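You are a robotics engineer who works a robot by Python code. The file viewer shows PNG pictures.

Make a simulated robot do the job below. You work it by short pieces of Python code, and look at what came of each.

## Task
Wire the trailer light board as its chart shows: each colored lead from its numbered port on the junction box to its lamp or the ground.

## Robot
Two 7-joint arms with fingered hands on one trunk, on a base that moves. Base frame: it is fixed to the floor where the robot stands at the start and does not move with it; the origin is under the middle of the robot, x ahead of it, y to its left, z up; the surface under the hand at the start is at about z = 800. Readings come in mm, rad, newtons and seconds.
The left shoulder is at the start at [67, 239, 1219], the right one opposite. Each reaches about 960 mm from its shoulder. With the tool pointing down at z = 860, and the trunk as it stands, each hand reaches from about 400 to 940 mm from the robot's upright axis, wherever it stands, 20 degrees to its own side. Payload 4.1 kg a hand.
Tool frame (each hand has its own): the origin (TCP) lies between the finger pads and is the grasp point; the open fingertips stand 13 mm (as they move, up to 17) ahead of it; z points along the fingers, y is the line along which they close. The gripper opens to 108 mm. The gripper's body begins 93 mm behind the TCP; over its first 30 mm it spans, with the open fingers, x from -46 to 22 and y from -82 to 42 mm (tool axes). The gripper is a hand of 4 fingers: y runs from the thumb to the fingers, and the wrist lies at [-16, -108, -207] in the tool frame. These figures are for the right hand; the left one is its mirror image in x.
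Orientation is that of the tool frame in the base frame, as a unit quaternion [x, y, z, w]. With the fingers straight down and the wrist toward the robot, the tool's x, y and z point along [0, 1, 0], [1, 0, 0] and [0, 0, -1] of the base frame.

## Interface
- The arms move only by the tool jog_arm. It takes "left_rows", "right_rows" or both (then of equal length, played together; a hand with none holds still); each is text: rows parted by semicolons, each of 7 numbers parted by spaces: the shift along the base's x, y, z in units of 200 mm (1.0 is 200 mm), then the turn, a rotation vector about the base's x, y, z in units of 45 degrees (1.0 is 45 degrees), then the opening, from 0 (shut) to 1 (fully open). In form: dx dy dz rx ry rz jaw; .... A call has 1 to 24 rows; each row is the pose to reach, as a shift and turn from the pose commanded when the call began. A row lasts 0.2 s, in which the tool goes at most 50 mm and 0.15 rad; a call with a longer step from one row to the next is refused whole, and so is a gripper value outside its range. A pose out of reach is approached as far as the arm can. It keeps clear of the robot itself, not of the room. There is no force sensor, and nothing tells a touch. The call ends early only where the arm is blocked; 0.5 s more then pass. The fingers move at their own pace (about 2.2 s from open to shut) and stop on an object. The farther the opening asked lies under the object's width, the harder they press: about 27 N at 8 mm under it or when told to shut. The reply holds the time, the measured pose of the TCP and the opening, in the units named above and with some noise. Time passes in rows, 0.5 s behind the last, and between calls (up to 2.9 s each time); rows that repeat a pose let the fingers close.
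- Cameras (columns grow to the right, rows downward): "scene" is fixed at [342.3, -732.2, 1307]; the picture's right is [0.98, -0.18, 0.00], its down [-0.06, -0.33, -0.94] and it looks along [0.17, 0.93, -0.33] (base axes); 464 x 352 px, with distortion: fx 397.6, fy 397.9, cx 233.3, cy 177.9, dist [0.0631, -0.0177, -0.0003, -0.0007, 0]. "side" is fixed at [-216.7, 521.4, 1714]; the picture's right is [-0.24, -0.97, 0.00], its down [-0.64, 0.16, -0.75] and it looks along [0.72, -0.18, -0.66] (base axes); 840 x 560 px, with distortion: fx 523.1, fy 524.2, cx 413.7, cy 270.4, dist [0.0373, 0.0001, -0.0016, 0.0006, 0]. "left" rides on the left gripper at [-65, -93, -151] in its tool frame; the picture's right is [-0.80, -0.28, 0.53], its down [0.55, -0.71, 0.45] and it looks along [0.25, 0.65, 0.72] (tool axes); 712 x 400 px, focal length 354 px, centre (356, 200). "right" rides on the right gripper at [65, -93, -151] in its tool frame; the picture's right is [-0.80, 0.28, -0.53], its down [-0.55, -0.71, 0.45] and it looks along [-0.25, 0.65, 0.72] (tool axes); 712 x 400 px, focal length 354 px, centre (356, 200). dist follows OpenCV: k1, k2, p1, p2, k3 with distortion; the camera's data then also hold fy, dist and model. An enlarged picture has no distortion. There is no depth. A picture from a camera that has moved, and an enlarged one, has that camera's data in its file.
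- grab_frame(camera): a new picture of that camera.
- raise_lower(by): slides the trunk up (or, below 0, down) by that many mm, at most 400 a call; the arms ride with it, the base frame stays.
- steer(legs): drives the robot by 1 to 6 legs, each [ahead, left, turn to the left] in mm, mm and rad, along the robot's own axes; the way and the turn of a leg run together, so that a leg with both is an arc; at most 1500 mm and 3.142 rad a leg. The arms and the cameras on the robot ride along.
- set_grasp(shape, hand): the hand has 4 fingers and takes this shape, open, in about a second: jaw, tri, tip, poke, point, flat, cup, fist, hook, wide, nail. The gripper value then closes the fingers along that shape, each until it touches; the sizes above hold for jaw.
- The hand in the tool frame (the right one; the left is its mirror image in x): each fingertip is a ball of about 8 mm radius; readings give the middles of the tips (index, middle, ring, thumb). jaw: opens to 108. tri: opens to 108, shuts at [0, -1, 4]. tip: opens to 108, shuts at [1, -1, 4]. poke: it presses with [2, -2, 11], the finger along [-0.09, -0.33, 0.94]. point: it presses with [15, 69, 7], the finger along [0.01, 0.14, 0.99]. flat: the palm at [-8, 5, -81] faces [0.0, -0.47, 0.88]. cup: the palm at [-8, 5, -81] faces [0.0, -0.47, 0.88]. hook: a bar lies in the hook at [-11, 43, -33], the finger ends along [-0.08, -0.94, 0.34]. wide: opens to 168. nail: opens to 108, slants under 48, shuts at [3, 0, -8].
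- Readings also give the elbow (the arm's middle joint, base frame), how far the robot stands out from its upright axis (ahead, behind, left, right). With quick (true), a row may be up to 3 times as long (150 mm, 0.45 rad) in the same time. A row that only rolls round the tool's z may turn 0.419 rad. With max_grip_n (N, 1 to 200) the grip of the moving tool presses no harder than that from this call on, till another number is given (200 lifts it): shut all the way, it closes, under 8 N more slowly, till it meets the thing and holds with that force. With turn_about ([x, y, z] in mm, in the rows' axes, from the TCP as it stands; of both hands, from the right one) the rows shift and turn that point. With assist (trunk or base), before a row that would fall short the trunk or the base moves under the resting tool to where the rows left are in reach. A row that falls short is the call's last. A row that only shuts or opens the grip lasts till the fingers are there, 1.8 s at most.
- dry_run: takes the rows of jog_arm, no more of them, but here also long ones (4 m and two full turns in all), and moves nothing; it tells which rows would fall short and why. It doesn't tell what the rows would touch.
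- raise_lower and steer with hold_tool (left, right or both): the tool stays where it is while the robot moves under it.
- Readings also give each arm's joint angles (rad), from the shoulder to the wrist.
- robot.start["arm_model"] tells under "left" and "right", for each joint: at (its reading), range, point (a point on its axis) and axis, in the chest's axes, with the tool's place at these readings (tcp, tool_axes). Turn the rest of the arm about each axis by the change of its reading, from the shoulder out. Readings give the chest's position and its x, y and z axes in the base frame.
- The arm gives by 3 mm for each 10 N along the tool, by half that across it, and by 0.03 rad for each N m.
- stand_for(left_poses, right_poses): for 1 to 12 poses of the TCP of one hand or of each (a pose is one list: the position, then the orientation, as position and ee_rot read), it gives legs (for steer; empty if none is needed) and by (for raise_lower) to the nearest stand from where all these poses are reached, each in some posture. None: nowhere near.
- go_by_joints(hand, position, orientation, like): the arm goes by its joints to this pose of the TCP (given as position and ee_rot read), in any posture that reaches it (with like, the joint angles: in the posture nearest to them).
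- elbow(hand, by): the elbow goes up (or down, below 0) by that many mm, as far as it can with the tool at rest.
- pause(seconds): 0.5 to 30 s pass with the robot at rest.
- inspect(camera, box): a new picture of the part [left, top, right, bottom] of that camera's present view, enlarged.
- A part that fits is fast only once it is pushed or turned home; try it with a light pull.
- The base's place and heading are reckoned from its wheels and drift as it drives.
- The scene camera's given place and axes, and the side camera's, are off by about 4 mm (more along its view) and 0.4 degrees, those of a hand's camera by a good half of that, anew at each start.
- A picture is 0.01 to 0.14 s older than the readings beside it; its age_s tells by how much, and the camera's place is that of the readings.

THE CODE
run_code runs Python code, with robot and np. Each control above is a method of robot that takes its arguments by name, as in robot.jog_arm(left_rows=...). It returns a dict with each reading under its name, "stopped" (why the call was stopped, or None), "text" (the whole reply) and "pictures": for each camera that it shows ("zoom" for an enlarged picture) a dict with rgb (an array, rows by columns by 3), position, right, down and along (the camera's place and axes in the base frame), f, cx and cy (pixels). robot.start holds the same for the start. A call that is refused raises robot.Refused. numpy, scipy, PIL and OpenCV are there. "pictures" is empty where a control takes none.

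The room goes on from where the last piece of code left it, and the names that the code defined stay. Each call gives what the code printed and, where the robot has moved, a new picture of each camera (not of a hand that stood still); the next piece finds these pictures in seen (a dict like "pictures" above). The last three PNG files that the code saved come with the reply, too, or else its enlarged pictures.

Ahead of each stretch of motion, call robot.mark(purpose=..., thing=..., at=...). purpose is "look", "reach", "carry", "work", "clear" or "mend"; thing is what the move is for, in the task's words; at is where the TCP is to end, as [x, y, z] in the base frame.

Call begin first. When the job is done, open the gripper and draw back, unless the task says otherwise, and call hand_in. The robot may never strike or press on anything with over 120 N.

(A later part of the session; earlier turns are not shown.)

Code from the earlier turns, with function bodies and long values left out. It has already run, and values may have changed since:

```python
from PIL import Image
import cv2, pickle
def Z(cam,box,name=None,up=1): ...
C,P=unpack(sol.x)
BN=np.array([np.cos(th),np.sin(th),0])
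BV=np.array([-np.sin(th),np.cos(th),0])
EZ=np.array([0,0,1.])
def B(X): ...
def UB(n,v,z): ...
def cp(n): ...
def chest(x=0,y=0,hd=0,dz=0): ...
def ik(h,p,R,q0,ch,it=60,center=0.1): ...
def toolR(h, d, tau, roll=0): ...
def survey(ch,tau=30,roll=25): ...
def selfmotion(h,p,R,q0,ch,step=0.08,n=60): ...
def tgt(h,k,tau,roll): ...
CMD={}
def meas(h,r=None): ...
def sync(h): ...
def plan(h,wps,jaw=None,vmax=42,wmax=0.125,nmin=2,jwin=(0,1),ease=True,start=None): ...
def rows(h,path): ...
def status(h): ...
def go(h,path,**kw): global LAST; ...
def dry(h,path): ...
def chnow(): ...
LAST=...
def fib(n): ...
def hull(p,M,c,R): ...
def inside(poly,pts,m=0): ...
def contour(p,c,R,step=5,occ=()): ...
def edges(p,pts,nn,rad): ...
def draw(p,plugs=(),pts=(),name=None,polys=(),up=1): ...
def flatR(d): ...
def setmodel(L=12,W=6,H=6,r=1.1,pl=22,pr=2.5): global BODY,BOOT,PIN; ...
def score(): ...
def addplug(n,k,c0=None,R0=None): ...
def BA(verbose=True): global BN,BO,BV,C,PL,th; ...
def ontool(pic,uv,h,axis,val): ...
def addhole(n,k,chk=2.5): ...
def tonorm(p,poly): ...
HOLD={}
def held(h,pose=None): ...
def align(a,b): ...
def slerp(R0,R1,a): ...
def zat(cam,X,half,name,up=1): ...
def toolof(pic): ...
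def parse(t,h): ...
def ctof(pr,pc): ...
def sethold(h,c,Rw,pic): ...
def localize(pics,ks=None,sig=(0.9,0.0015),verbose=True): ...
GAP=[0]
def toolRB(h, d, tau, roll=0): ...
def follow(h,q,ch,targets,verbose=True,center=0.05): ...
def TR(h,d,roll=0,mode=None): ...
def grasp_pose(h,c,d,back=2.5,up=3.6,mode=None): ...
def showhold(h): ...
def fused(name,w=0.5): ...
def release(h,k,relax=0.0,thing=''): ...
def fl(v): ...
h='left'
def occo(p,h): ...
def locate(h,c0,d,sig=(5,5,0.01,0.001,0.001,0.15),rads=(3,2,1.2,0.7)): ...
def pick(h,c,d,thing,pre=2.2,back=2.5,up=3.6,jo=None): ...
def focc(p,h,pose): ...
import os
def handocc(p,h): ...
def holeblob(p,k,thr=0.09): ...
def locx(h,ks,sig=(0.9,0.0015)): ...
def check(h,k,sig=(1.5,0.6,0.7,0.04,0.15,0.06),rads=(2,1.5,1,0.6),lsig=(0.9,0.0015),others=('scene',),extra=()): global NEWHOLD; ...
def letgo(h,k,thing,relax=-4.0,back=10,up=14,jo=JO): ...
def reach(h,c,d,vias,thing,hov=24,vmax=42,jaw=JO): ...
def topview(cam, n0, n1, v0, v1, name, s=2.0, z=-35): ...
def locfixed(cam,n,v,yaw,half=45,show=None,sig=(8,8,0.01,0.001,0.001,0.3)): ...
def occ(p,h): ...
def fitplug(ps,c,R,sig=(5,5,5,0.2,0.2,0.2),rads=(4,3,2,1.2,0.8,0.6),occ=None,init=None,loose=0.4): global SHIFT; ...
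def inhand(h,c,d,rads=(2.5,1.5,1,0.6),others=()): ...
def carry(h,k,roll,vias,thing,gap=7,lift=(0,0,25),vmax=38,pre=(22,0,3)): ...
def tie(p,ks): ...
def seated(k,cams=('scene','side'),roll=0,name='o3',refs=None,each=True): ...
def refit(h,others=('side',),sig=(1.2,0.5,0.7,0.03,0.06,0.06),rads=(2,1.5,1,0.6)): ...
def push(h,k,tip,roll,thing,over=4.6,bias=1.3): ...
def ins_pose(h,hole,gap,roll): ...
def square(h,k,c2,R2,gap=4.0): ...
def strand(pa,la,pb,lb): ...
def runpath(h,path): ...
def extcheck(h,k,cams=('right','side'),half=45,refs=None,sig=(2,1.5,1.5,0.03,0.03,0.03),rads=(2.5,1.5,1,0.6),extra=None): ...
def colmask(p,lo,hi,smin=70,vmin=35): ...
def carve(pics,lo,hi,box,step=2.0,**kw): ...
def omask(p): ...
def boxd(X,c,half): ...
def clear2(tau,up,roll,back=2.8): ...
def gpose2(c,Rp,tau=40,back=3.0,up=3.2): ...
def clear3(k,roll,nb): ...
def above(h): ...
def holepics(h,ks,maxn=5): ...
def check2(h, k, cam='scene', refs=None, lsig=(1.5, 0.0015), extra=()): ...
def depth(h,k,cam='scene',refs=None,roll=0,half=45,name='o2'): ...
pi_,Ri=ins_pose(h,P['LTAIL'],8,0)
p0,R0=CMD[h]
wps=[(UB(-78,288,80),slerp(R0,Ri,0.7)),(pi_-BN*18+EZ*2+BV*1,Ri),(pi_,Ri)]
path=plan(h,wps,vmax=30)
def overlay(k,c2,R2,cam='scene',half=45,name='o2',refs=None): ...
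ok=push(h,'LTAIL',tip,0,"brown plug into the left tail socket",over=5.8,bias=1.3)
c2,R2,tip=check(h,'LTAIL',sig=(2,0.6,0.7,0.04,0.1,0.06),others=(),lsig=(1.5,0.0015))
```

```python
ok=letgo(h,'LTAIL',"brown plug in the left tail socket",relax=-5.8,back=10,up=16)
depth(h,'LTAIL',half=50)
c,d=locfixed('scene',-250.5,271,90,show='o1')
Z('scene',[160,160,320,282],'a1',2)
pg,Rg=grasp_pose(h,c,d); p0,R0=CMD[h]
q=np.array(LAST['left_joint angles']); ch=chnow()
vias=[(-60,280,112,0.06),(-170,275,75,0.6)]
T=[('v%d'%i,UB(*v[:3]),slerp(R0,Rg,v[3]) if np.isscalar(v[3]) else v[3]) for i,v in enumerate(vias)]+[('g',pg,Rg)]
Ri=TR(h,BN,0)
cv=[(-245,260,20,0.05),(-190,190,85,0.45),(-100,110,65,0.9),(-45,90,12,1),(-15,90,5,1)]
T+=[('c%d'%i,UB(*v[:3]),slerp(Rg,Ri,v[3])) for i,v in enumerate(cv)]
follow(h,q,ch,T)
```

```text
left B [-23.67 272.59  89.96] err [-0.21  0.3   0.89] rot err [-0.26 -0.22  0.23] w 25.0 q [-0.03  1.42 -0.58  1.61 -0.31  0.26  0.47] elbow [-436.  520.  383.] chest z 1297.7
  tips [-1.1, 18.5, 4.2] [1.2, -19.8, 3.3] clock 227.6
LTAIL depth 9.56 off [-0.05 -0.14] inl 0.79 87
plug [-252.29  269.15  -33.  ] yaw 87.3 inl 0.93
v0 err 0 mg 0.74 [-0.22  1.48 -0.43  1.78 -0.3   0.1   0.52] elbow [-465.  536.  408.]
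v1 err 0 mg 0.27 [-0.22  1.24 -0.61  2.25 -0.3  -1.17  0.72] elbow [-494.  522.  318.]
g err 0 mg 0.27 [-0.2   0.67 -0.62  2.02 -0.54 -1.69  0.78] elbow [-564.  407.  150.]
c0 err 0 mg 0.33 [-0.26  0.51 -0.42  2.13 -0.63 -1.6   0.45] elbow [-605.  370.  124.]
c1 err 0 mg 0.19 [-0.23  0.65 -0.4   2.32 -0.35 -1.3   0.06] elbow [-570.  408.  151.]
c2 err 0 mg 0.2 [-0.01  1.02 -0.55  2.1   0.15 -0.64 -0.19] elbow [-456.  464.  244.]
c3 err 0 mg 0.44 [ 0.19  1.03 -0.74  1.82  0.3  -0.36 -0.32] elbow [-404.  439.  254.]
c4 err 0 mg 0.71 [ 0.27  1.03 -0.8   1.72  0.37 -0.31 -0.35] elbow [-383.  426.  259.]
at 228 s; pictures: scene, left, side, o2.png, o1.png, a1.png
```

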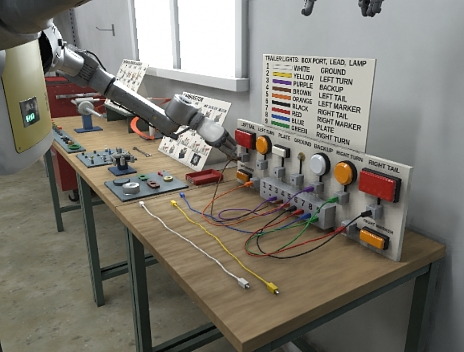

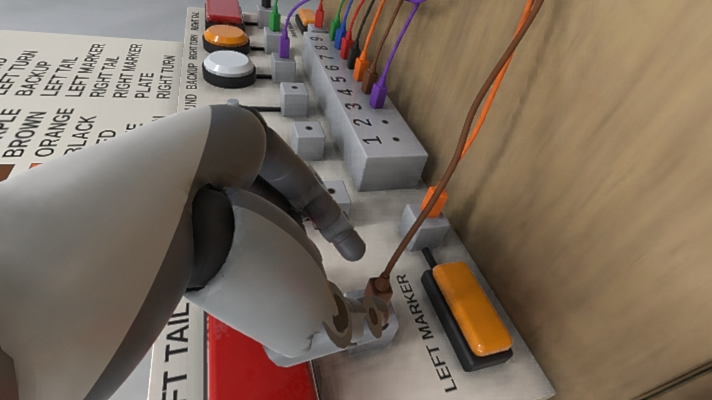

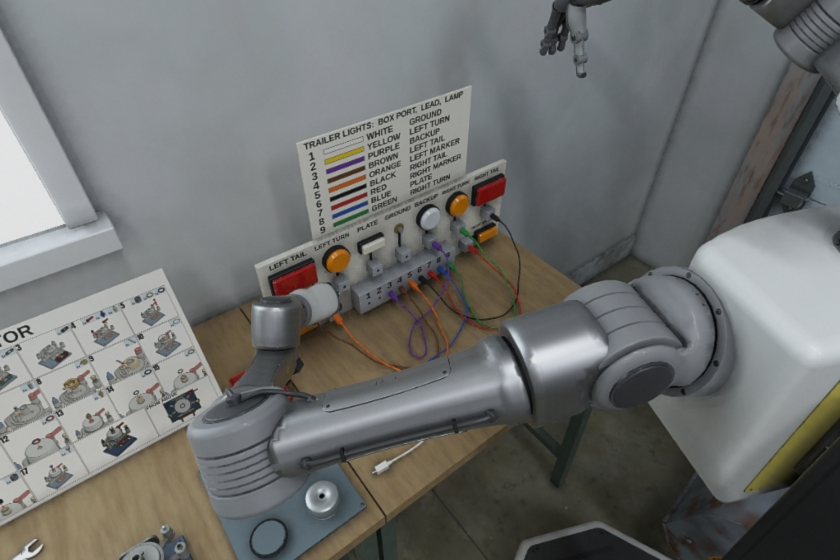

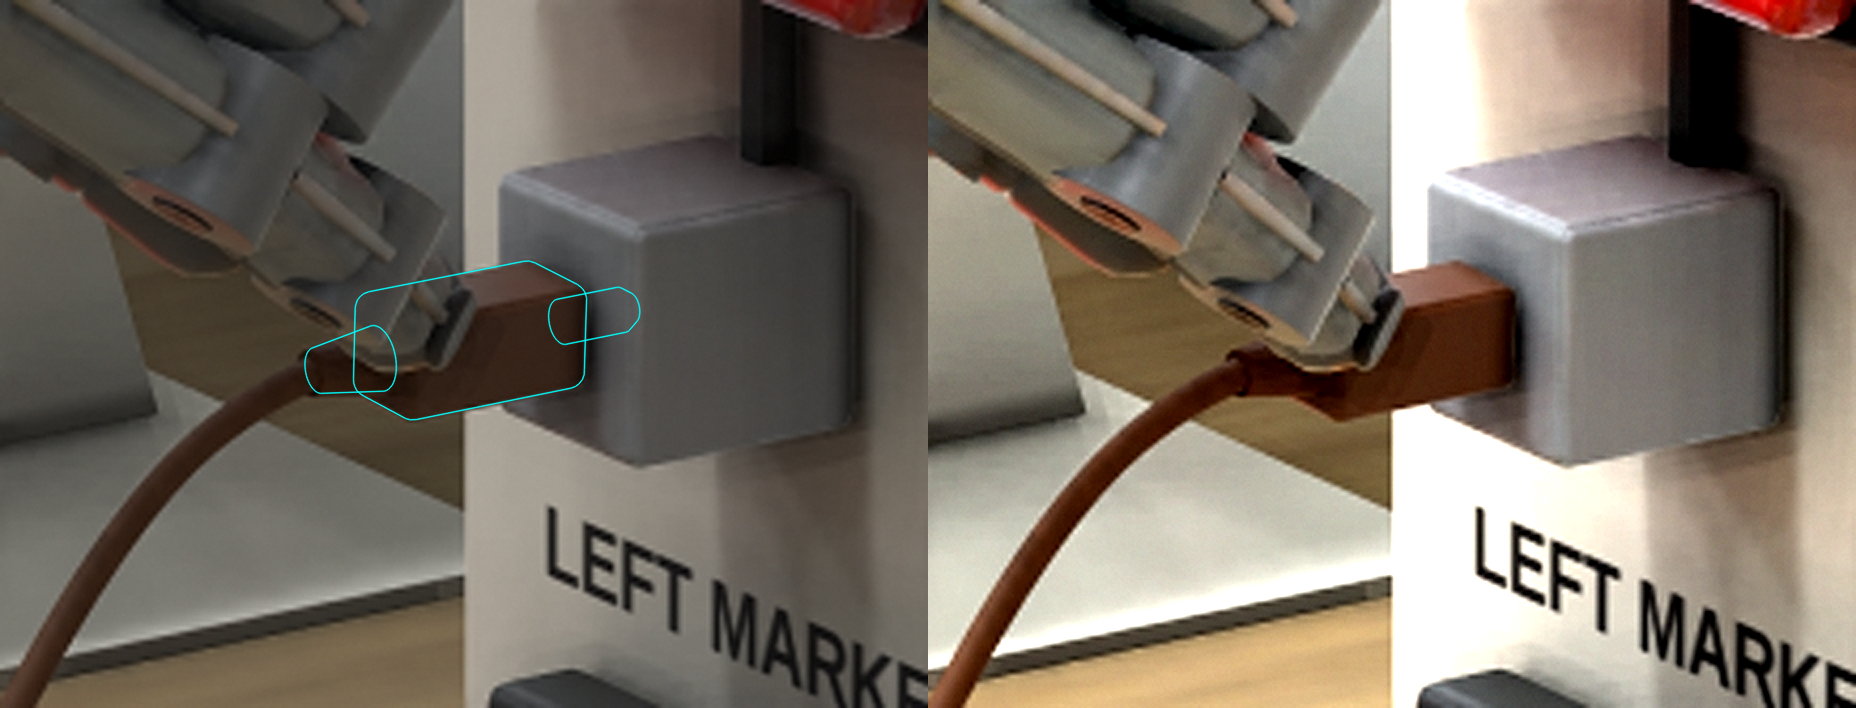

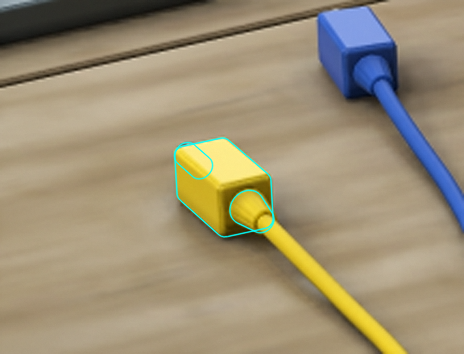

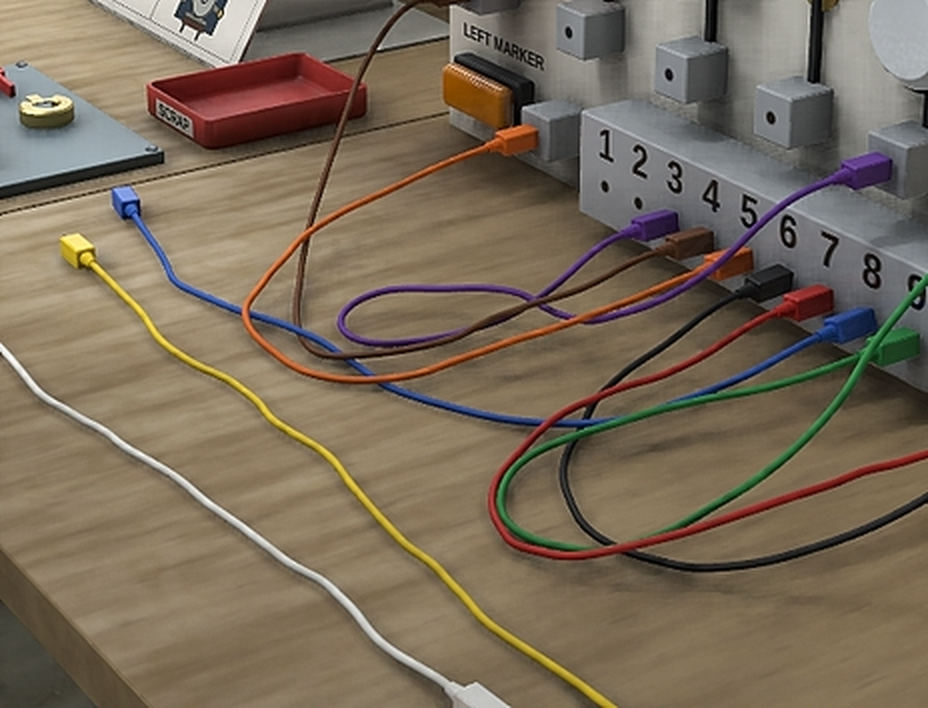

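```python
ok=reach(h,c,d,vias,"yellow lead's left plug",jaw=0.2)
if ok:
    c0_,d0_=c.copy(),d.copy()
    c,d=locate(h,c,d)
    cs,ds=locfixed('side',*B(c0_)[:2],88,show='a2')
```

```text
left B [-255.23  261.38   -2.74] err [-1.59 -0.33  0.26] rot err [-0.05 -0.16 -0.19] w 22.1 q [-0.16  0.75 -0.69  2.11 -0.48 -1.78  0.83] elbow [-541.  420.  169.] chest z 1299.6
  tips [0.1, 17.6, 3.8] [1.2, -19.8, 3.3] clock 230.9
plug [-249.74  268.82  -33.  ] yaw 88.2 moved [-0.2  -2.56] inl 0.78 120 cmd-tool [-0.1   0.42  0.54]
plug [-251.76  268.98  -33.  ] yaw 88.8 inl 0.69
at 231 s; pictures: scene, left, side, a.png, o1.png, a2.png
```

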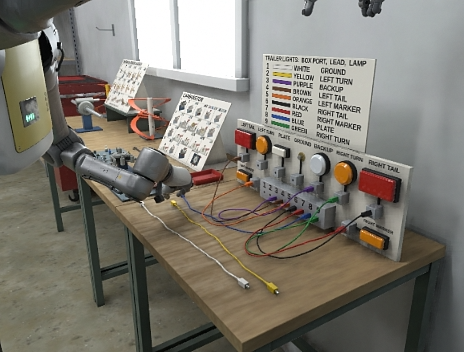

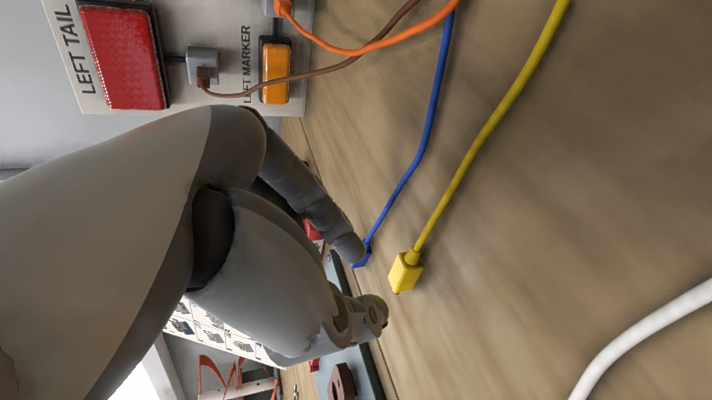

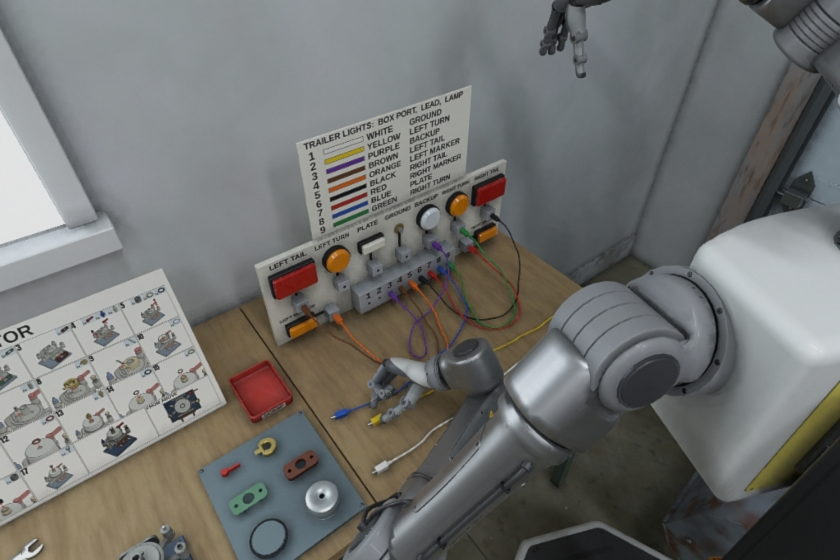

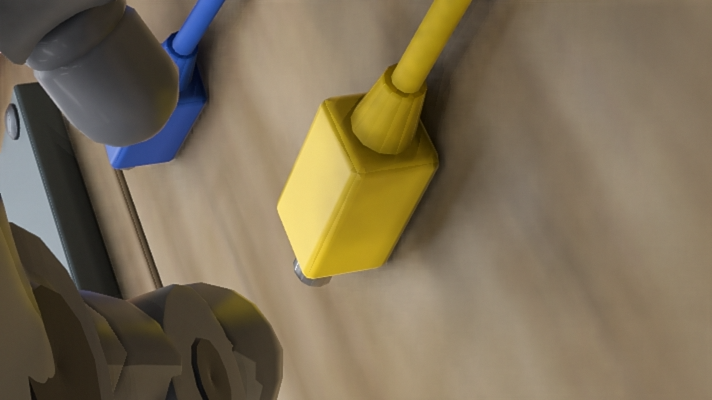

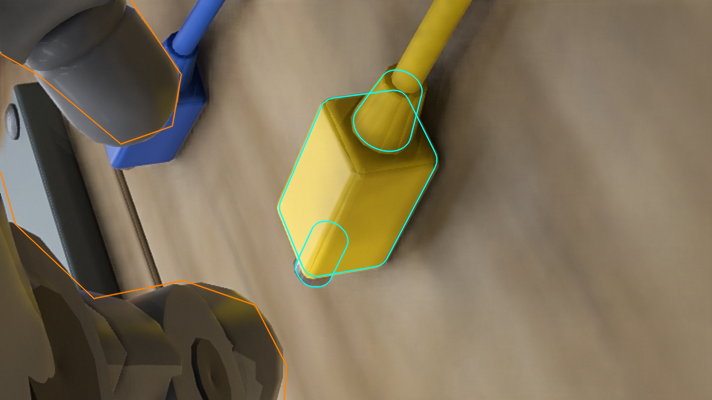

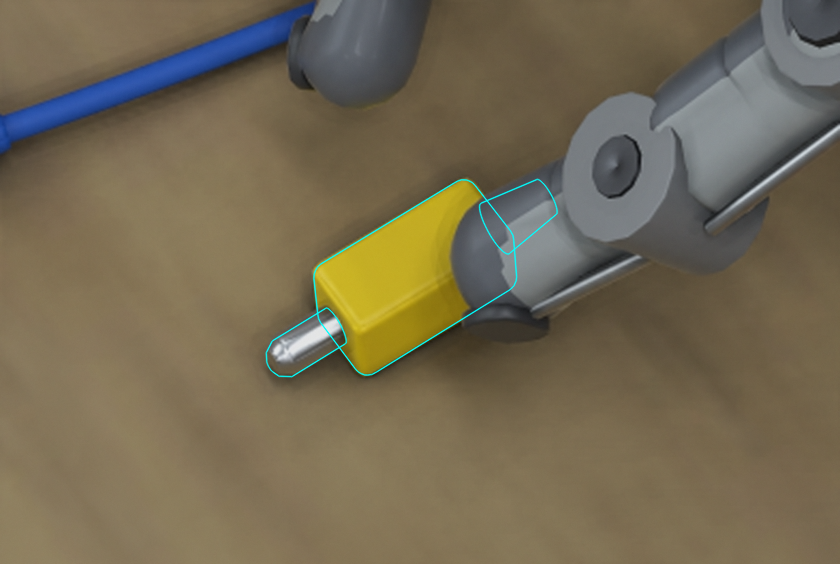

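```python
c=(c+cs)/2; d=(d+ds)/np.linalg.norm(d+ds)
pg,Rg=pick(h,c,d,"yellow lead's left plug",pre=1.8,back=5.0,up=3.3)
inhand(h,c,d,others=('side',)); above(h)
print([(r_,clear3('p2',r_,['p3'])) for r_ in (-10,-6,-3,0,3)])
```

```text
left B [-252.1   263.65  -25.94] err [-0.15  0.5   1.36] rot err [-0.13 -0.04  0.07] w 13.3 q [-0.16  0.72 -0.69  2.03 -0.49 -1.75  0.86] elbow [-548.  412.  159.] chest z 1299.7
  tips [-2.6, 10.0, 2.4] [-1.1, -11.4, 0.7] clock 233.0
 hold: centre [ 3.92 -1.2  -5.23] tip [25.6  -0.24 -4.75] rpy [ 0.9  -1.24  2.54]
 fit [-2.46 -0.2  -0.79] shift [-0.79  0.69 -0.43] inl 0.78 171
 tips in plug frame (along, across, above) [-4.   2.1  2.9] gap 21.4
[(-10, [19.0, 2.9]), (-6, [19.0, 1.5]), (-3, [19.0, 0.4]), (0, [19.0, -0.7]), (3, [19.0, -1.7])]
at 233 s; pictures: scene, left, side, o2.png
```

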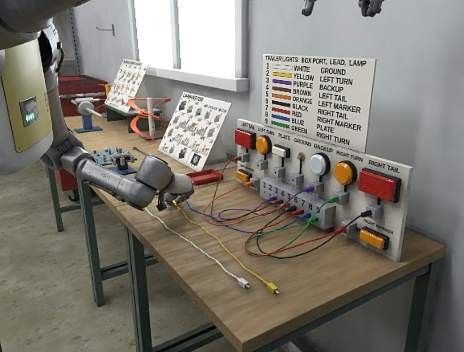

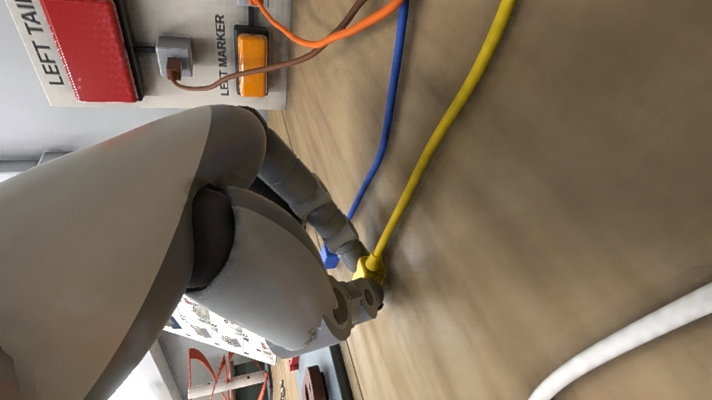

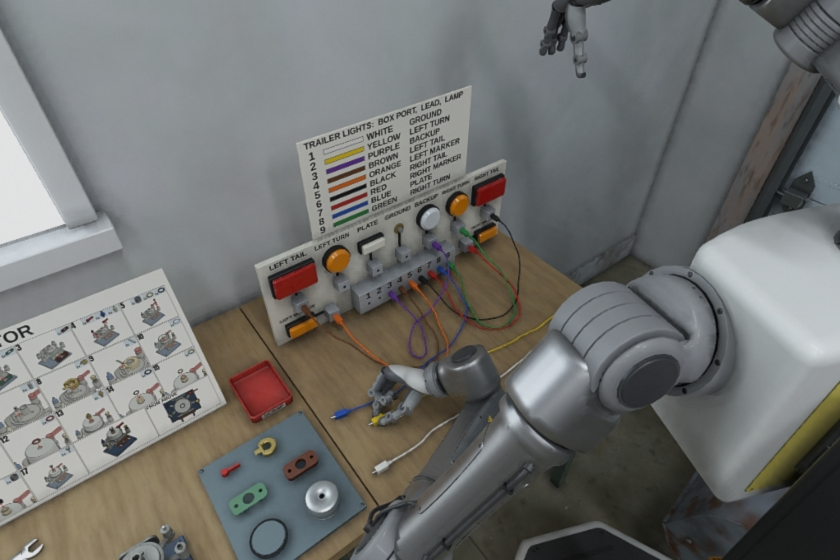

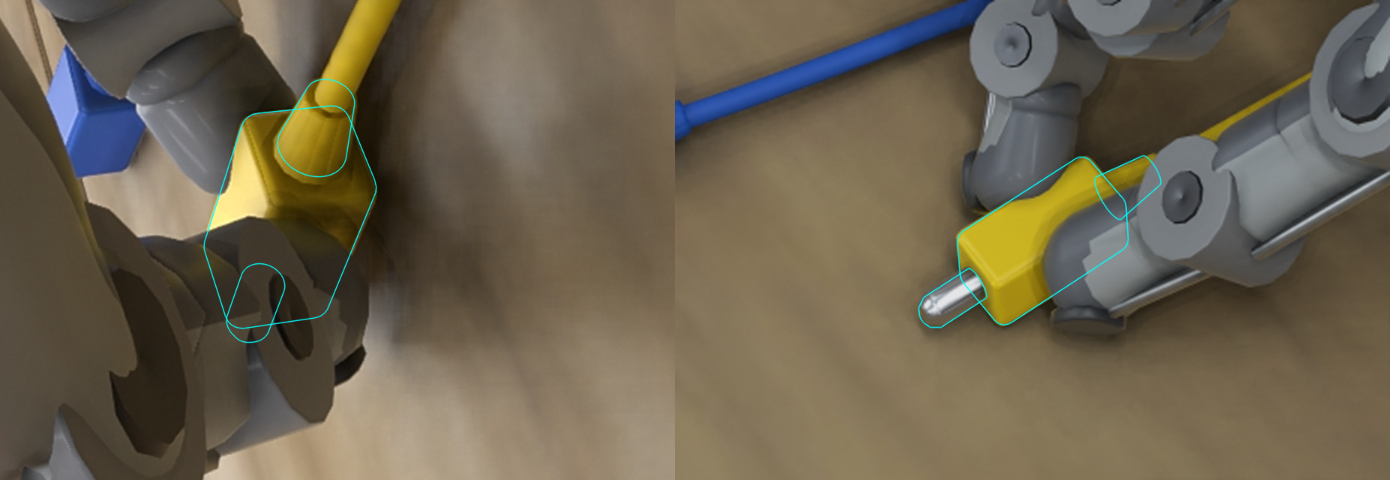

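```python
pi_,Ri=ins_pose(h,P['p2'],8,-4); p0,R0=CMD[h]
wps=[(p0+EZ*20+BN*2,R0),(UB(-228,250,42),slerp(R0,Ri,0.1)),(UB(-180,215,80),slerp(R0,Ri,0.33))]
path=plan(h,wps,vmax=32); print(len(path))
robot.mark(purpose="carry",thing="yellow lead to port 2",at=fl(pi_))
ok=runpath(h,path)
refit(h); above(h)
```

```text
8
left B [-180.39  215.7    80.16] err [-0.39  0.7   0.16] rot err [ 0.15 -0.13 -0.04] w 12.5 q [-0.09  0.99 -0.66  2.3  -0.32 -1.47  0.59] elbow [-486.  470.  233.] chest z 1299.6
  tips [-2.6, 10.0, 2.4] [-0.9, -10.5, 1.6] clock 235.1
 hold: centre [ 4.23 -1.2  -5.58] tip [25.93 -0.84 -5.25] rpy [ 2.01 -0.85  0.97]
 fit [ 0.3  -0.02 -0.35] shift [-1.05  1.03 -0.97] inl 0.86 153
 tips in plug frame (along, across, above) [-4.   1.6  2.9] gap 20.5
at 235 s; pictures: scene, left, side, o2.png
```

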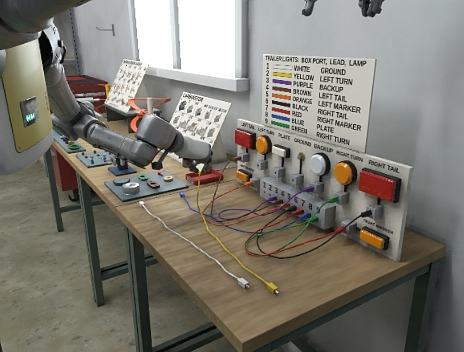

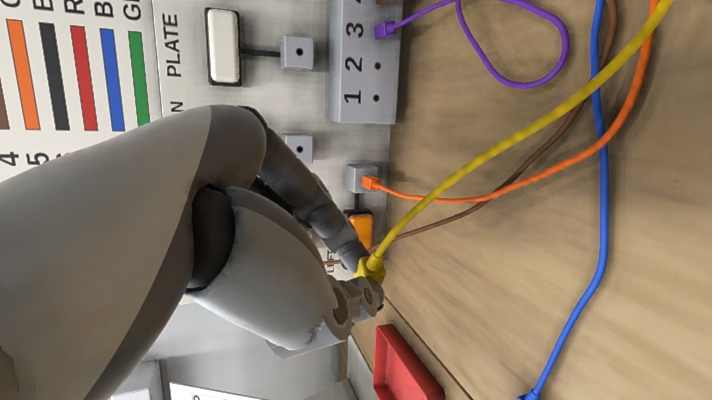

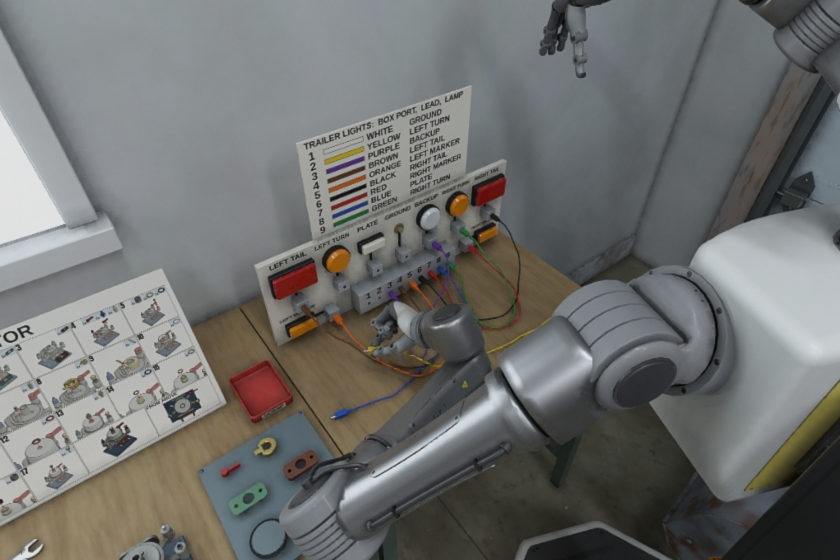

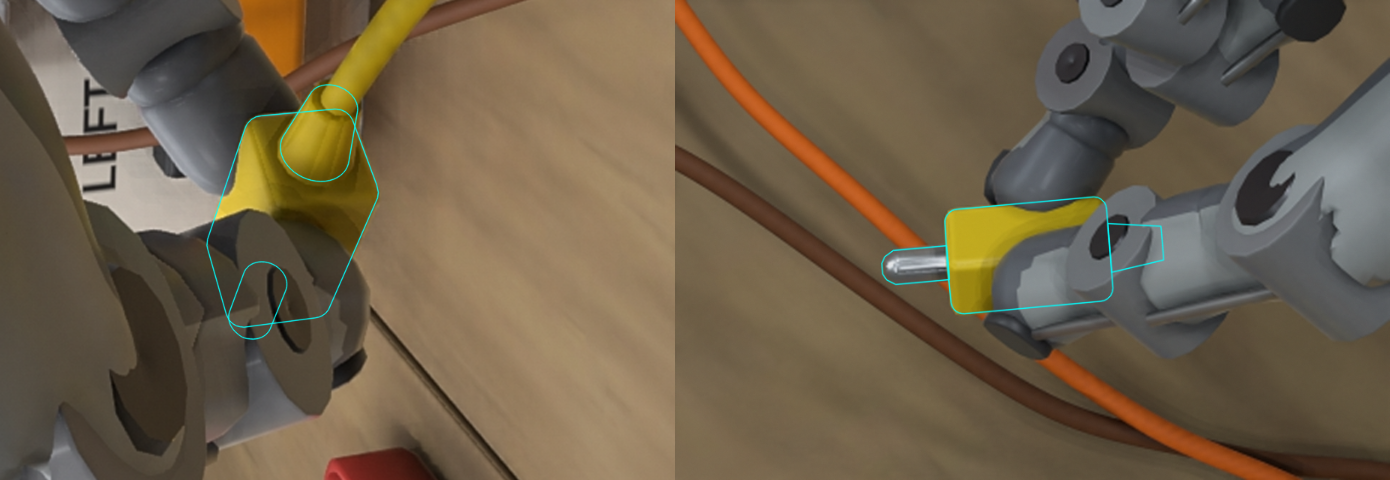

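```python
pi_,Ri=ins_pose(h,P['p2'],8,-4); p0,R0=CMD[h]
wps=[(UB(-105,128,58),slerp(R0,Ri,0.8)),(pi_-BN*17+EZ*8+BV*3,Ri),(pi_,Ri)]
path=plan(h,wps,vmax=32); print(len(path)); GAP[0]=8
robot.mark(purpose="carry",thing="yellow lead to port 2",at=fl(pi_))
ok=runpath(h,path)
if ok:
    c2,R2,tip=check(h,'p2',sig=(1,0.5,0.6,0.04,0.1,0.05),others=(),lsig=(1.5,0.0015)); ps=overlay('p2',c2,R2)
```

```text
12
left B [-34.4   89.75   5.76] err [-1.17  0.69  0.53] rot err [ 0.01  0.04 -0.17] w 12.5 q [ 0.28  1.11 -0.92  1.67 -0.12 -0.12  0.22] elbow [-383.  443.  286.] chest z 1297.2
  tips [-2.6, 10.0, 2.4] [-0.9, -10.5, 1.6] clock 238.0
 loc ['p1'] [-0.27  1.7  -0.52] [-0.01 -0.    0.  ] res 0.01
hand tip [-9.41  0.17 -0.29] axis [ 1.   -0.01  0.02] slip [-0.23  0.07 -0.13] [ 0.7 -0.8 -0.3] inl 0.75 67
 tool-cmd [-1.79  2.85 -0.2 ]
  [('p2', array([0.1, 0.6]))]
at 238 s; pictures: scene, left, side, o1.png, o2.png
```

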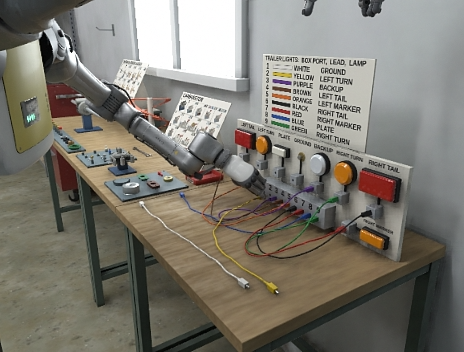

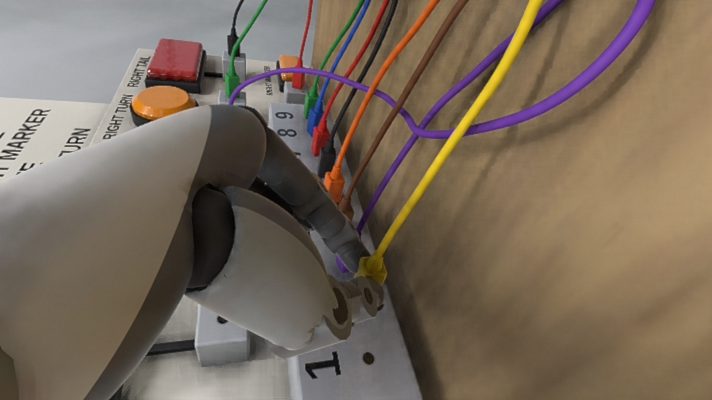

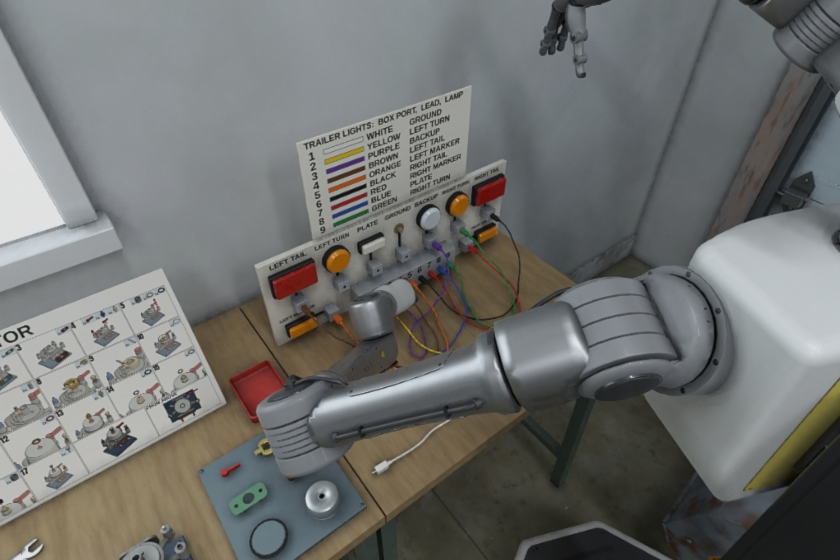

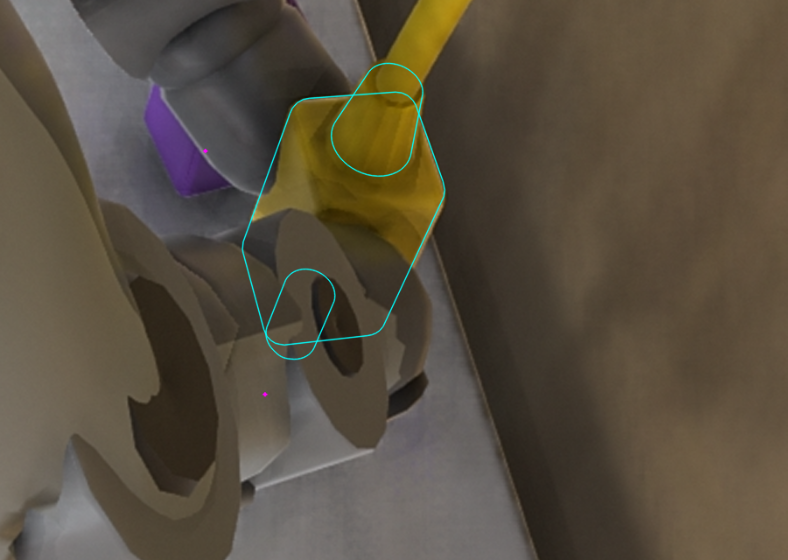

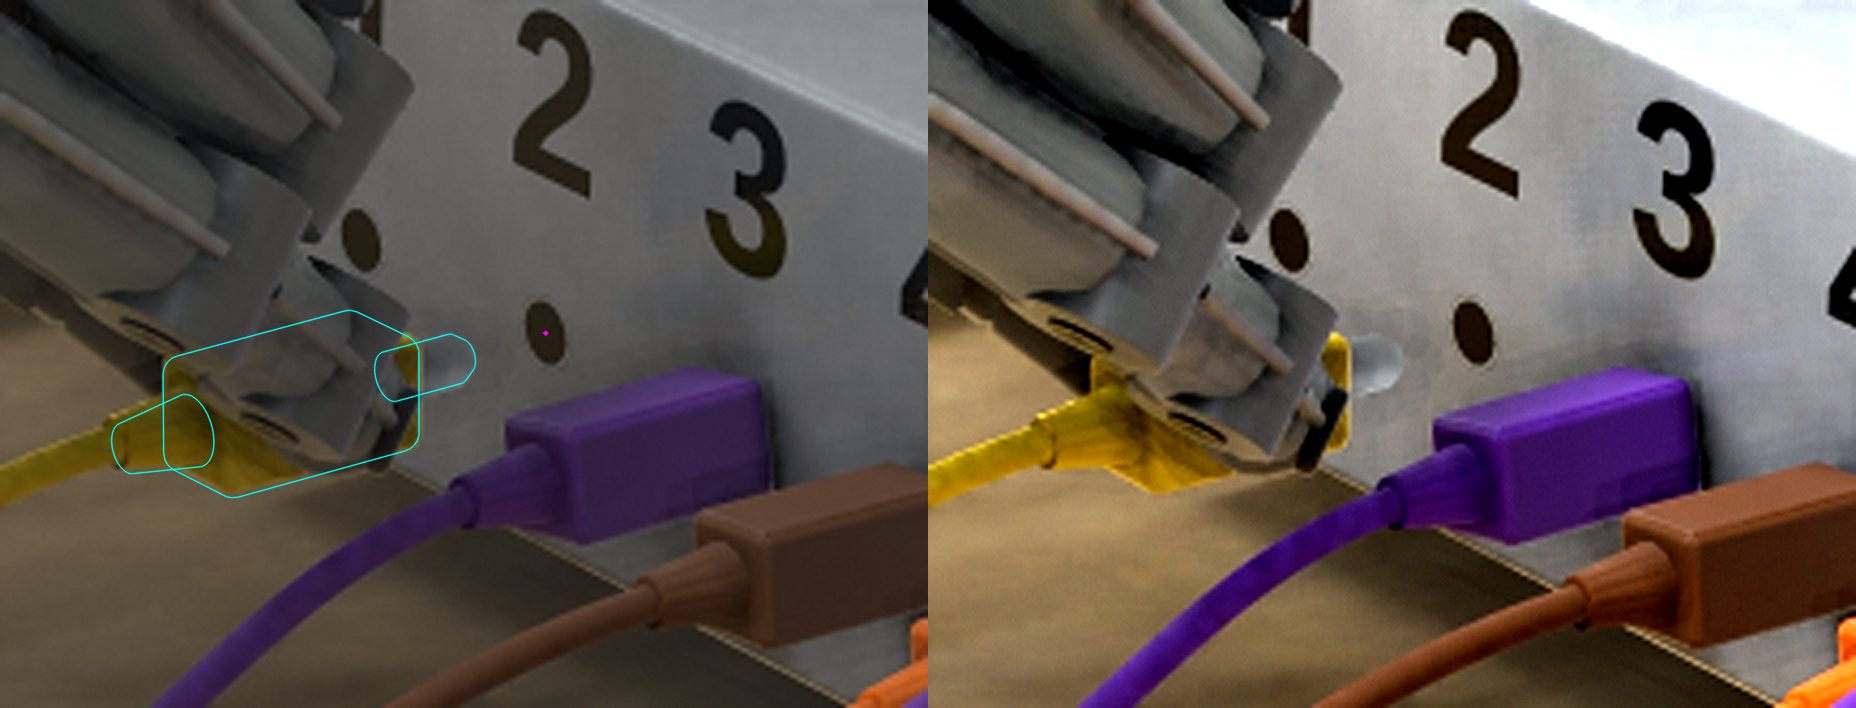

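```python
HOLD[h]=NEWHOLD
tip=np.array([-9.3,0.1,-0.65])
ok=push(h,'p2',tip,-4,"yellow plug into port 2",over=5.4,bias=1.2)
c2,R2,tip=check(h,'p2',sig=(2,0.6,0.7,0.04,0.1,0.06),others=(),lsig=(1.5,0.0015))
depth(h,'p2',half=50,roll=-3)
```

```text
left B [-14.51  88.55   6.26] err [-5.98 -0.33  1.57] rot err [-0.15  0.27 -0.23] w 12.7 q [ 0.34  1.1  -0.96  1.61 -0.08 -0.08  0.22] elbow [-369.  432.  284.] chest z 1297.2
  tips [-2.6, 10.0, 2.4] [-0.9, -11.0, 0.6] clock 239.7
 loc ['p1'] [-0.37  1.76 -0.46] [-0.01 -0.    0.  ] res 0.01
hand tip [ 9.48 -0.4  -1.7 ] axis [ 1.   -0.   -0.06] slip [-1.43  0.01 -0.14] [0.9 3.7 0.3] inl 0.82 71
 tool-cmd [-6.1   2.42  0.66]
p2 depth 10.06 off [-0.02 -0.04] inl 0.88 40
at 240 s; pictures: scene, left, side, o1.png, o2.png
```

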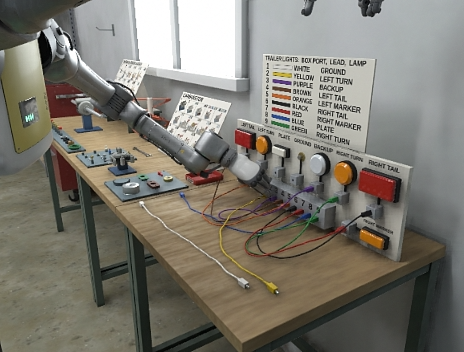

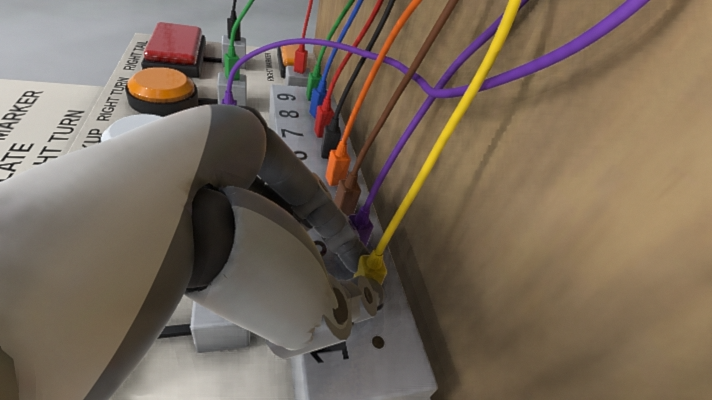

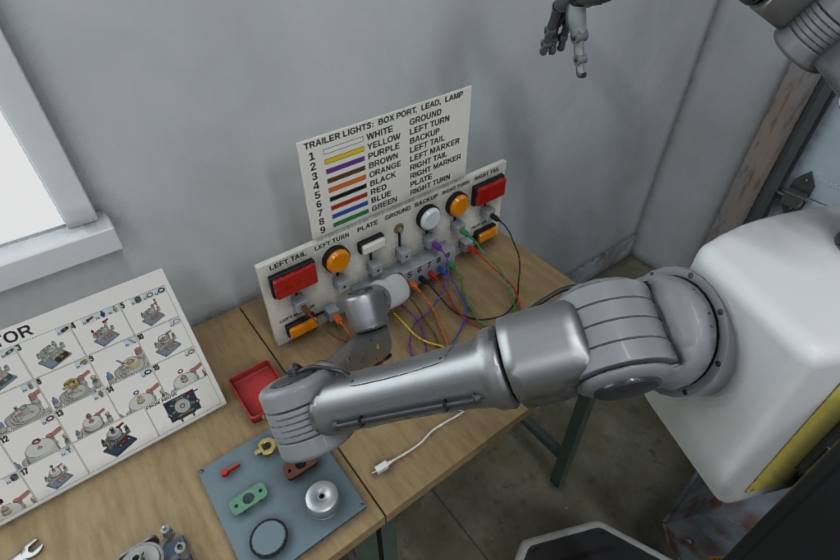

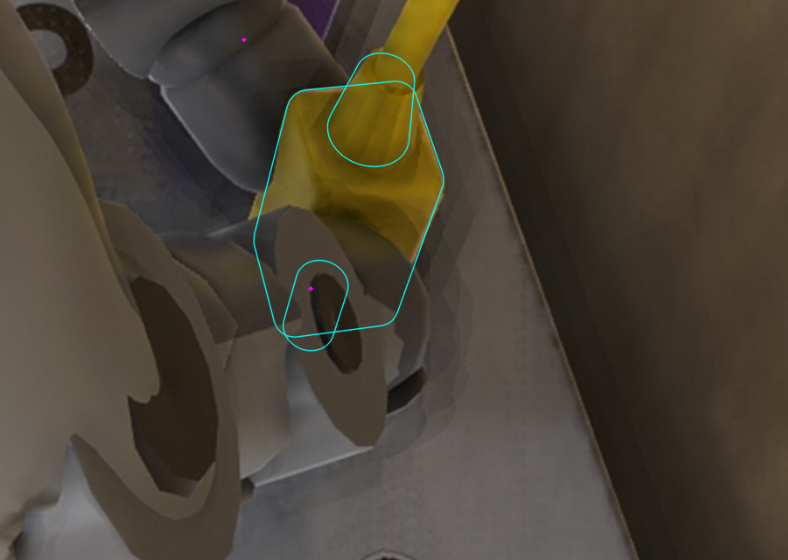

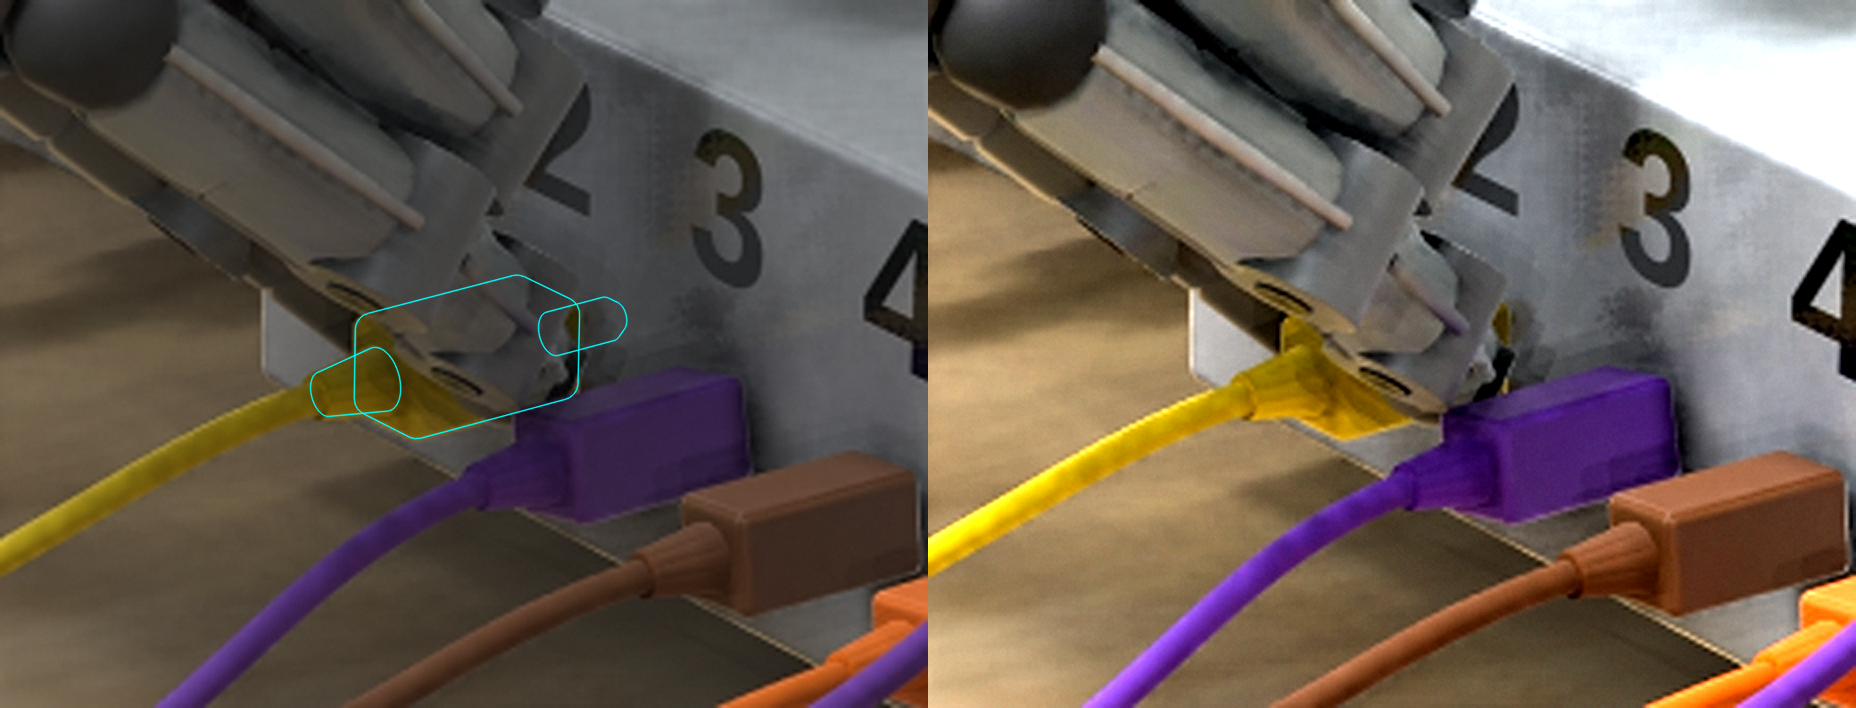

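```python
ok=letgo(h,'p2',"yellow plug in port 2",relax=-6.0,back=6,up=22,jo=0.175)
depth(h,'p2',half=50,roll=-3)
c,d=locfixed('side',-338,318,90,show='o1')
Z('scene',[130,165,330,317],'a1',2)
pg,Rg=grasp_pose(h,c,d); p0,R0=CMD[h]
q=np.array(LAST['left_joint angles']); ch=chnow()
vias=[(-65,98,52,0.06),(-190,205,68,0.55),(-315,295,25,0.95)]
T=[('v%d'%i,UB(*v[:3]),slerp(R0,Rg,v[3]) if np.isscalar(v[3]) else v[3]) for i,v in enumerate(vias)]+[('g',pg,Rg)]
Ri=TR(h,BN,-4)
cv=[(-310,300,30,0.08),(-215,245,80,0.33),(-105,150,60,0.85),(-45,120,12,1),(-15,120,5,1)]
T+=[('c%d'%i,UB(*v[:3]),slerp(Rg,Ri,v[3])) for i,v in enumerate(cv)]
follow(h,q,ch,T)
```

```text
left B [-35.45  90.85  19.96] err [ 0.39  0.61 -0.46] rot err [ 0.11  0.06 -0.13] w 20.7 q [ 0.29  1.15 -0.92  1.72 -0.1  -0.14  0.24] elbow [-377.  451.  294.] chest z 1298.1
  tips [-1.3, 15.6, 3.6] [0.0, -15.2, 2.1] clock 241.4
p2 depth 10.12 off [-0.06 -0.13] inl 0.9 92
plug [-339.16  317.84  -33.  ] yaw 87.1 inl 0.77
v0 err 0 mg 0.63 [ 0.23  1.2  -0.87  1.88 -0.13 -0.32  0.31] elbow [-394.  466.  309.]
v1 err 0 mg 0.22 [-0.14  1.08 -0.69  2.29 -0.37 -1.25  0.6 ] elbow [-495.  490.  260.]
v2 err 0 mg 0.21 [-0.43  0.71 -0.55  2.28 -0.63 -1.64  0.68] elbow [-637.  445.  182.]
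g err 0 mg 0.26 [-0.55  0.5  -0.41  2.12 -0.76 -1.45  0.65] elbow [-710.  399.  159.]
c0 err 0 mg 0.24 [-0.52  0.45 -0.32  2.27 -0.7  -1.42  0.38] elbow [-707.  383.  148.]
c1 err 0 mg 0.18 [-0.35  0.57 -0.28  2.34 -0.42 -1.3   0.1 ] elbow [-624.  401.  145.]
c2 err 0 mg 0.19 [-0.14  1.01 -0.44  2.09  0.1  -0.55 -0.13] elbow [-494.  479.  244.]
c3 err 0 mg 0.46 [ 0.13  1.09 -0.72  1.78  0.29 -0.2  -0.27] elbow [-417.  457.  269.]
c4 err 0 mg 0.75 [ 0.23  1.09 -0.8   1.68  0.35 -0.14 -0.28] elbow [-393.  444.  274.]
at 241 s; pictures: scene, left, side, o2.png, o1.png, a1.png
```

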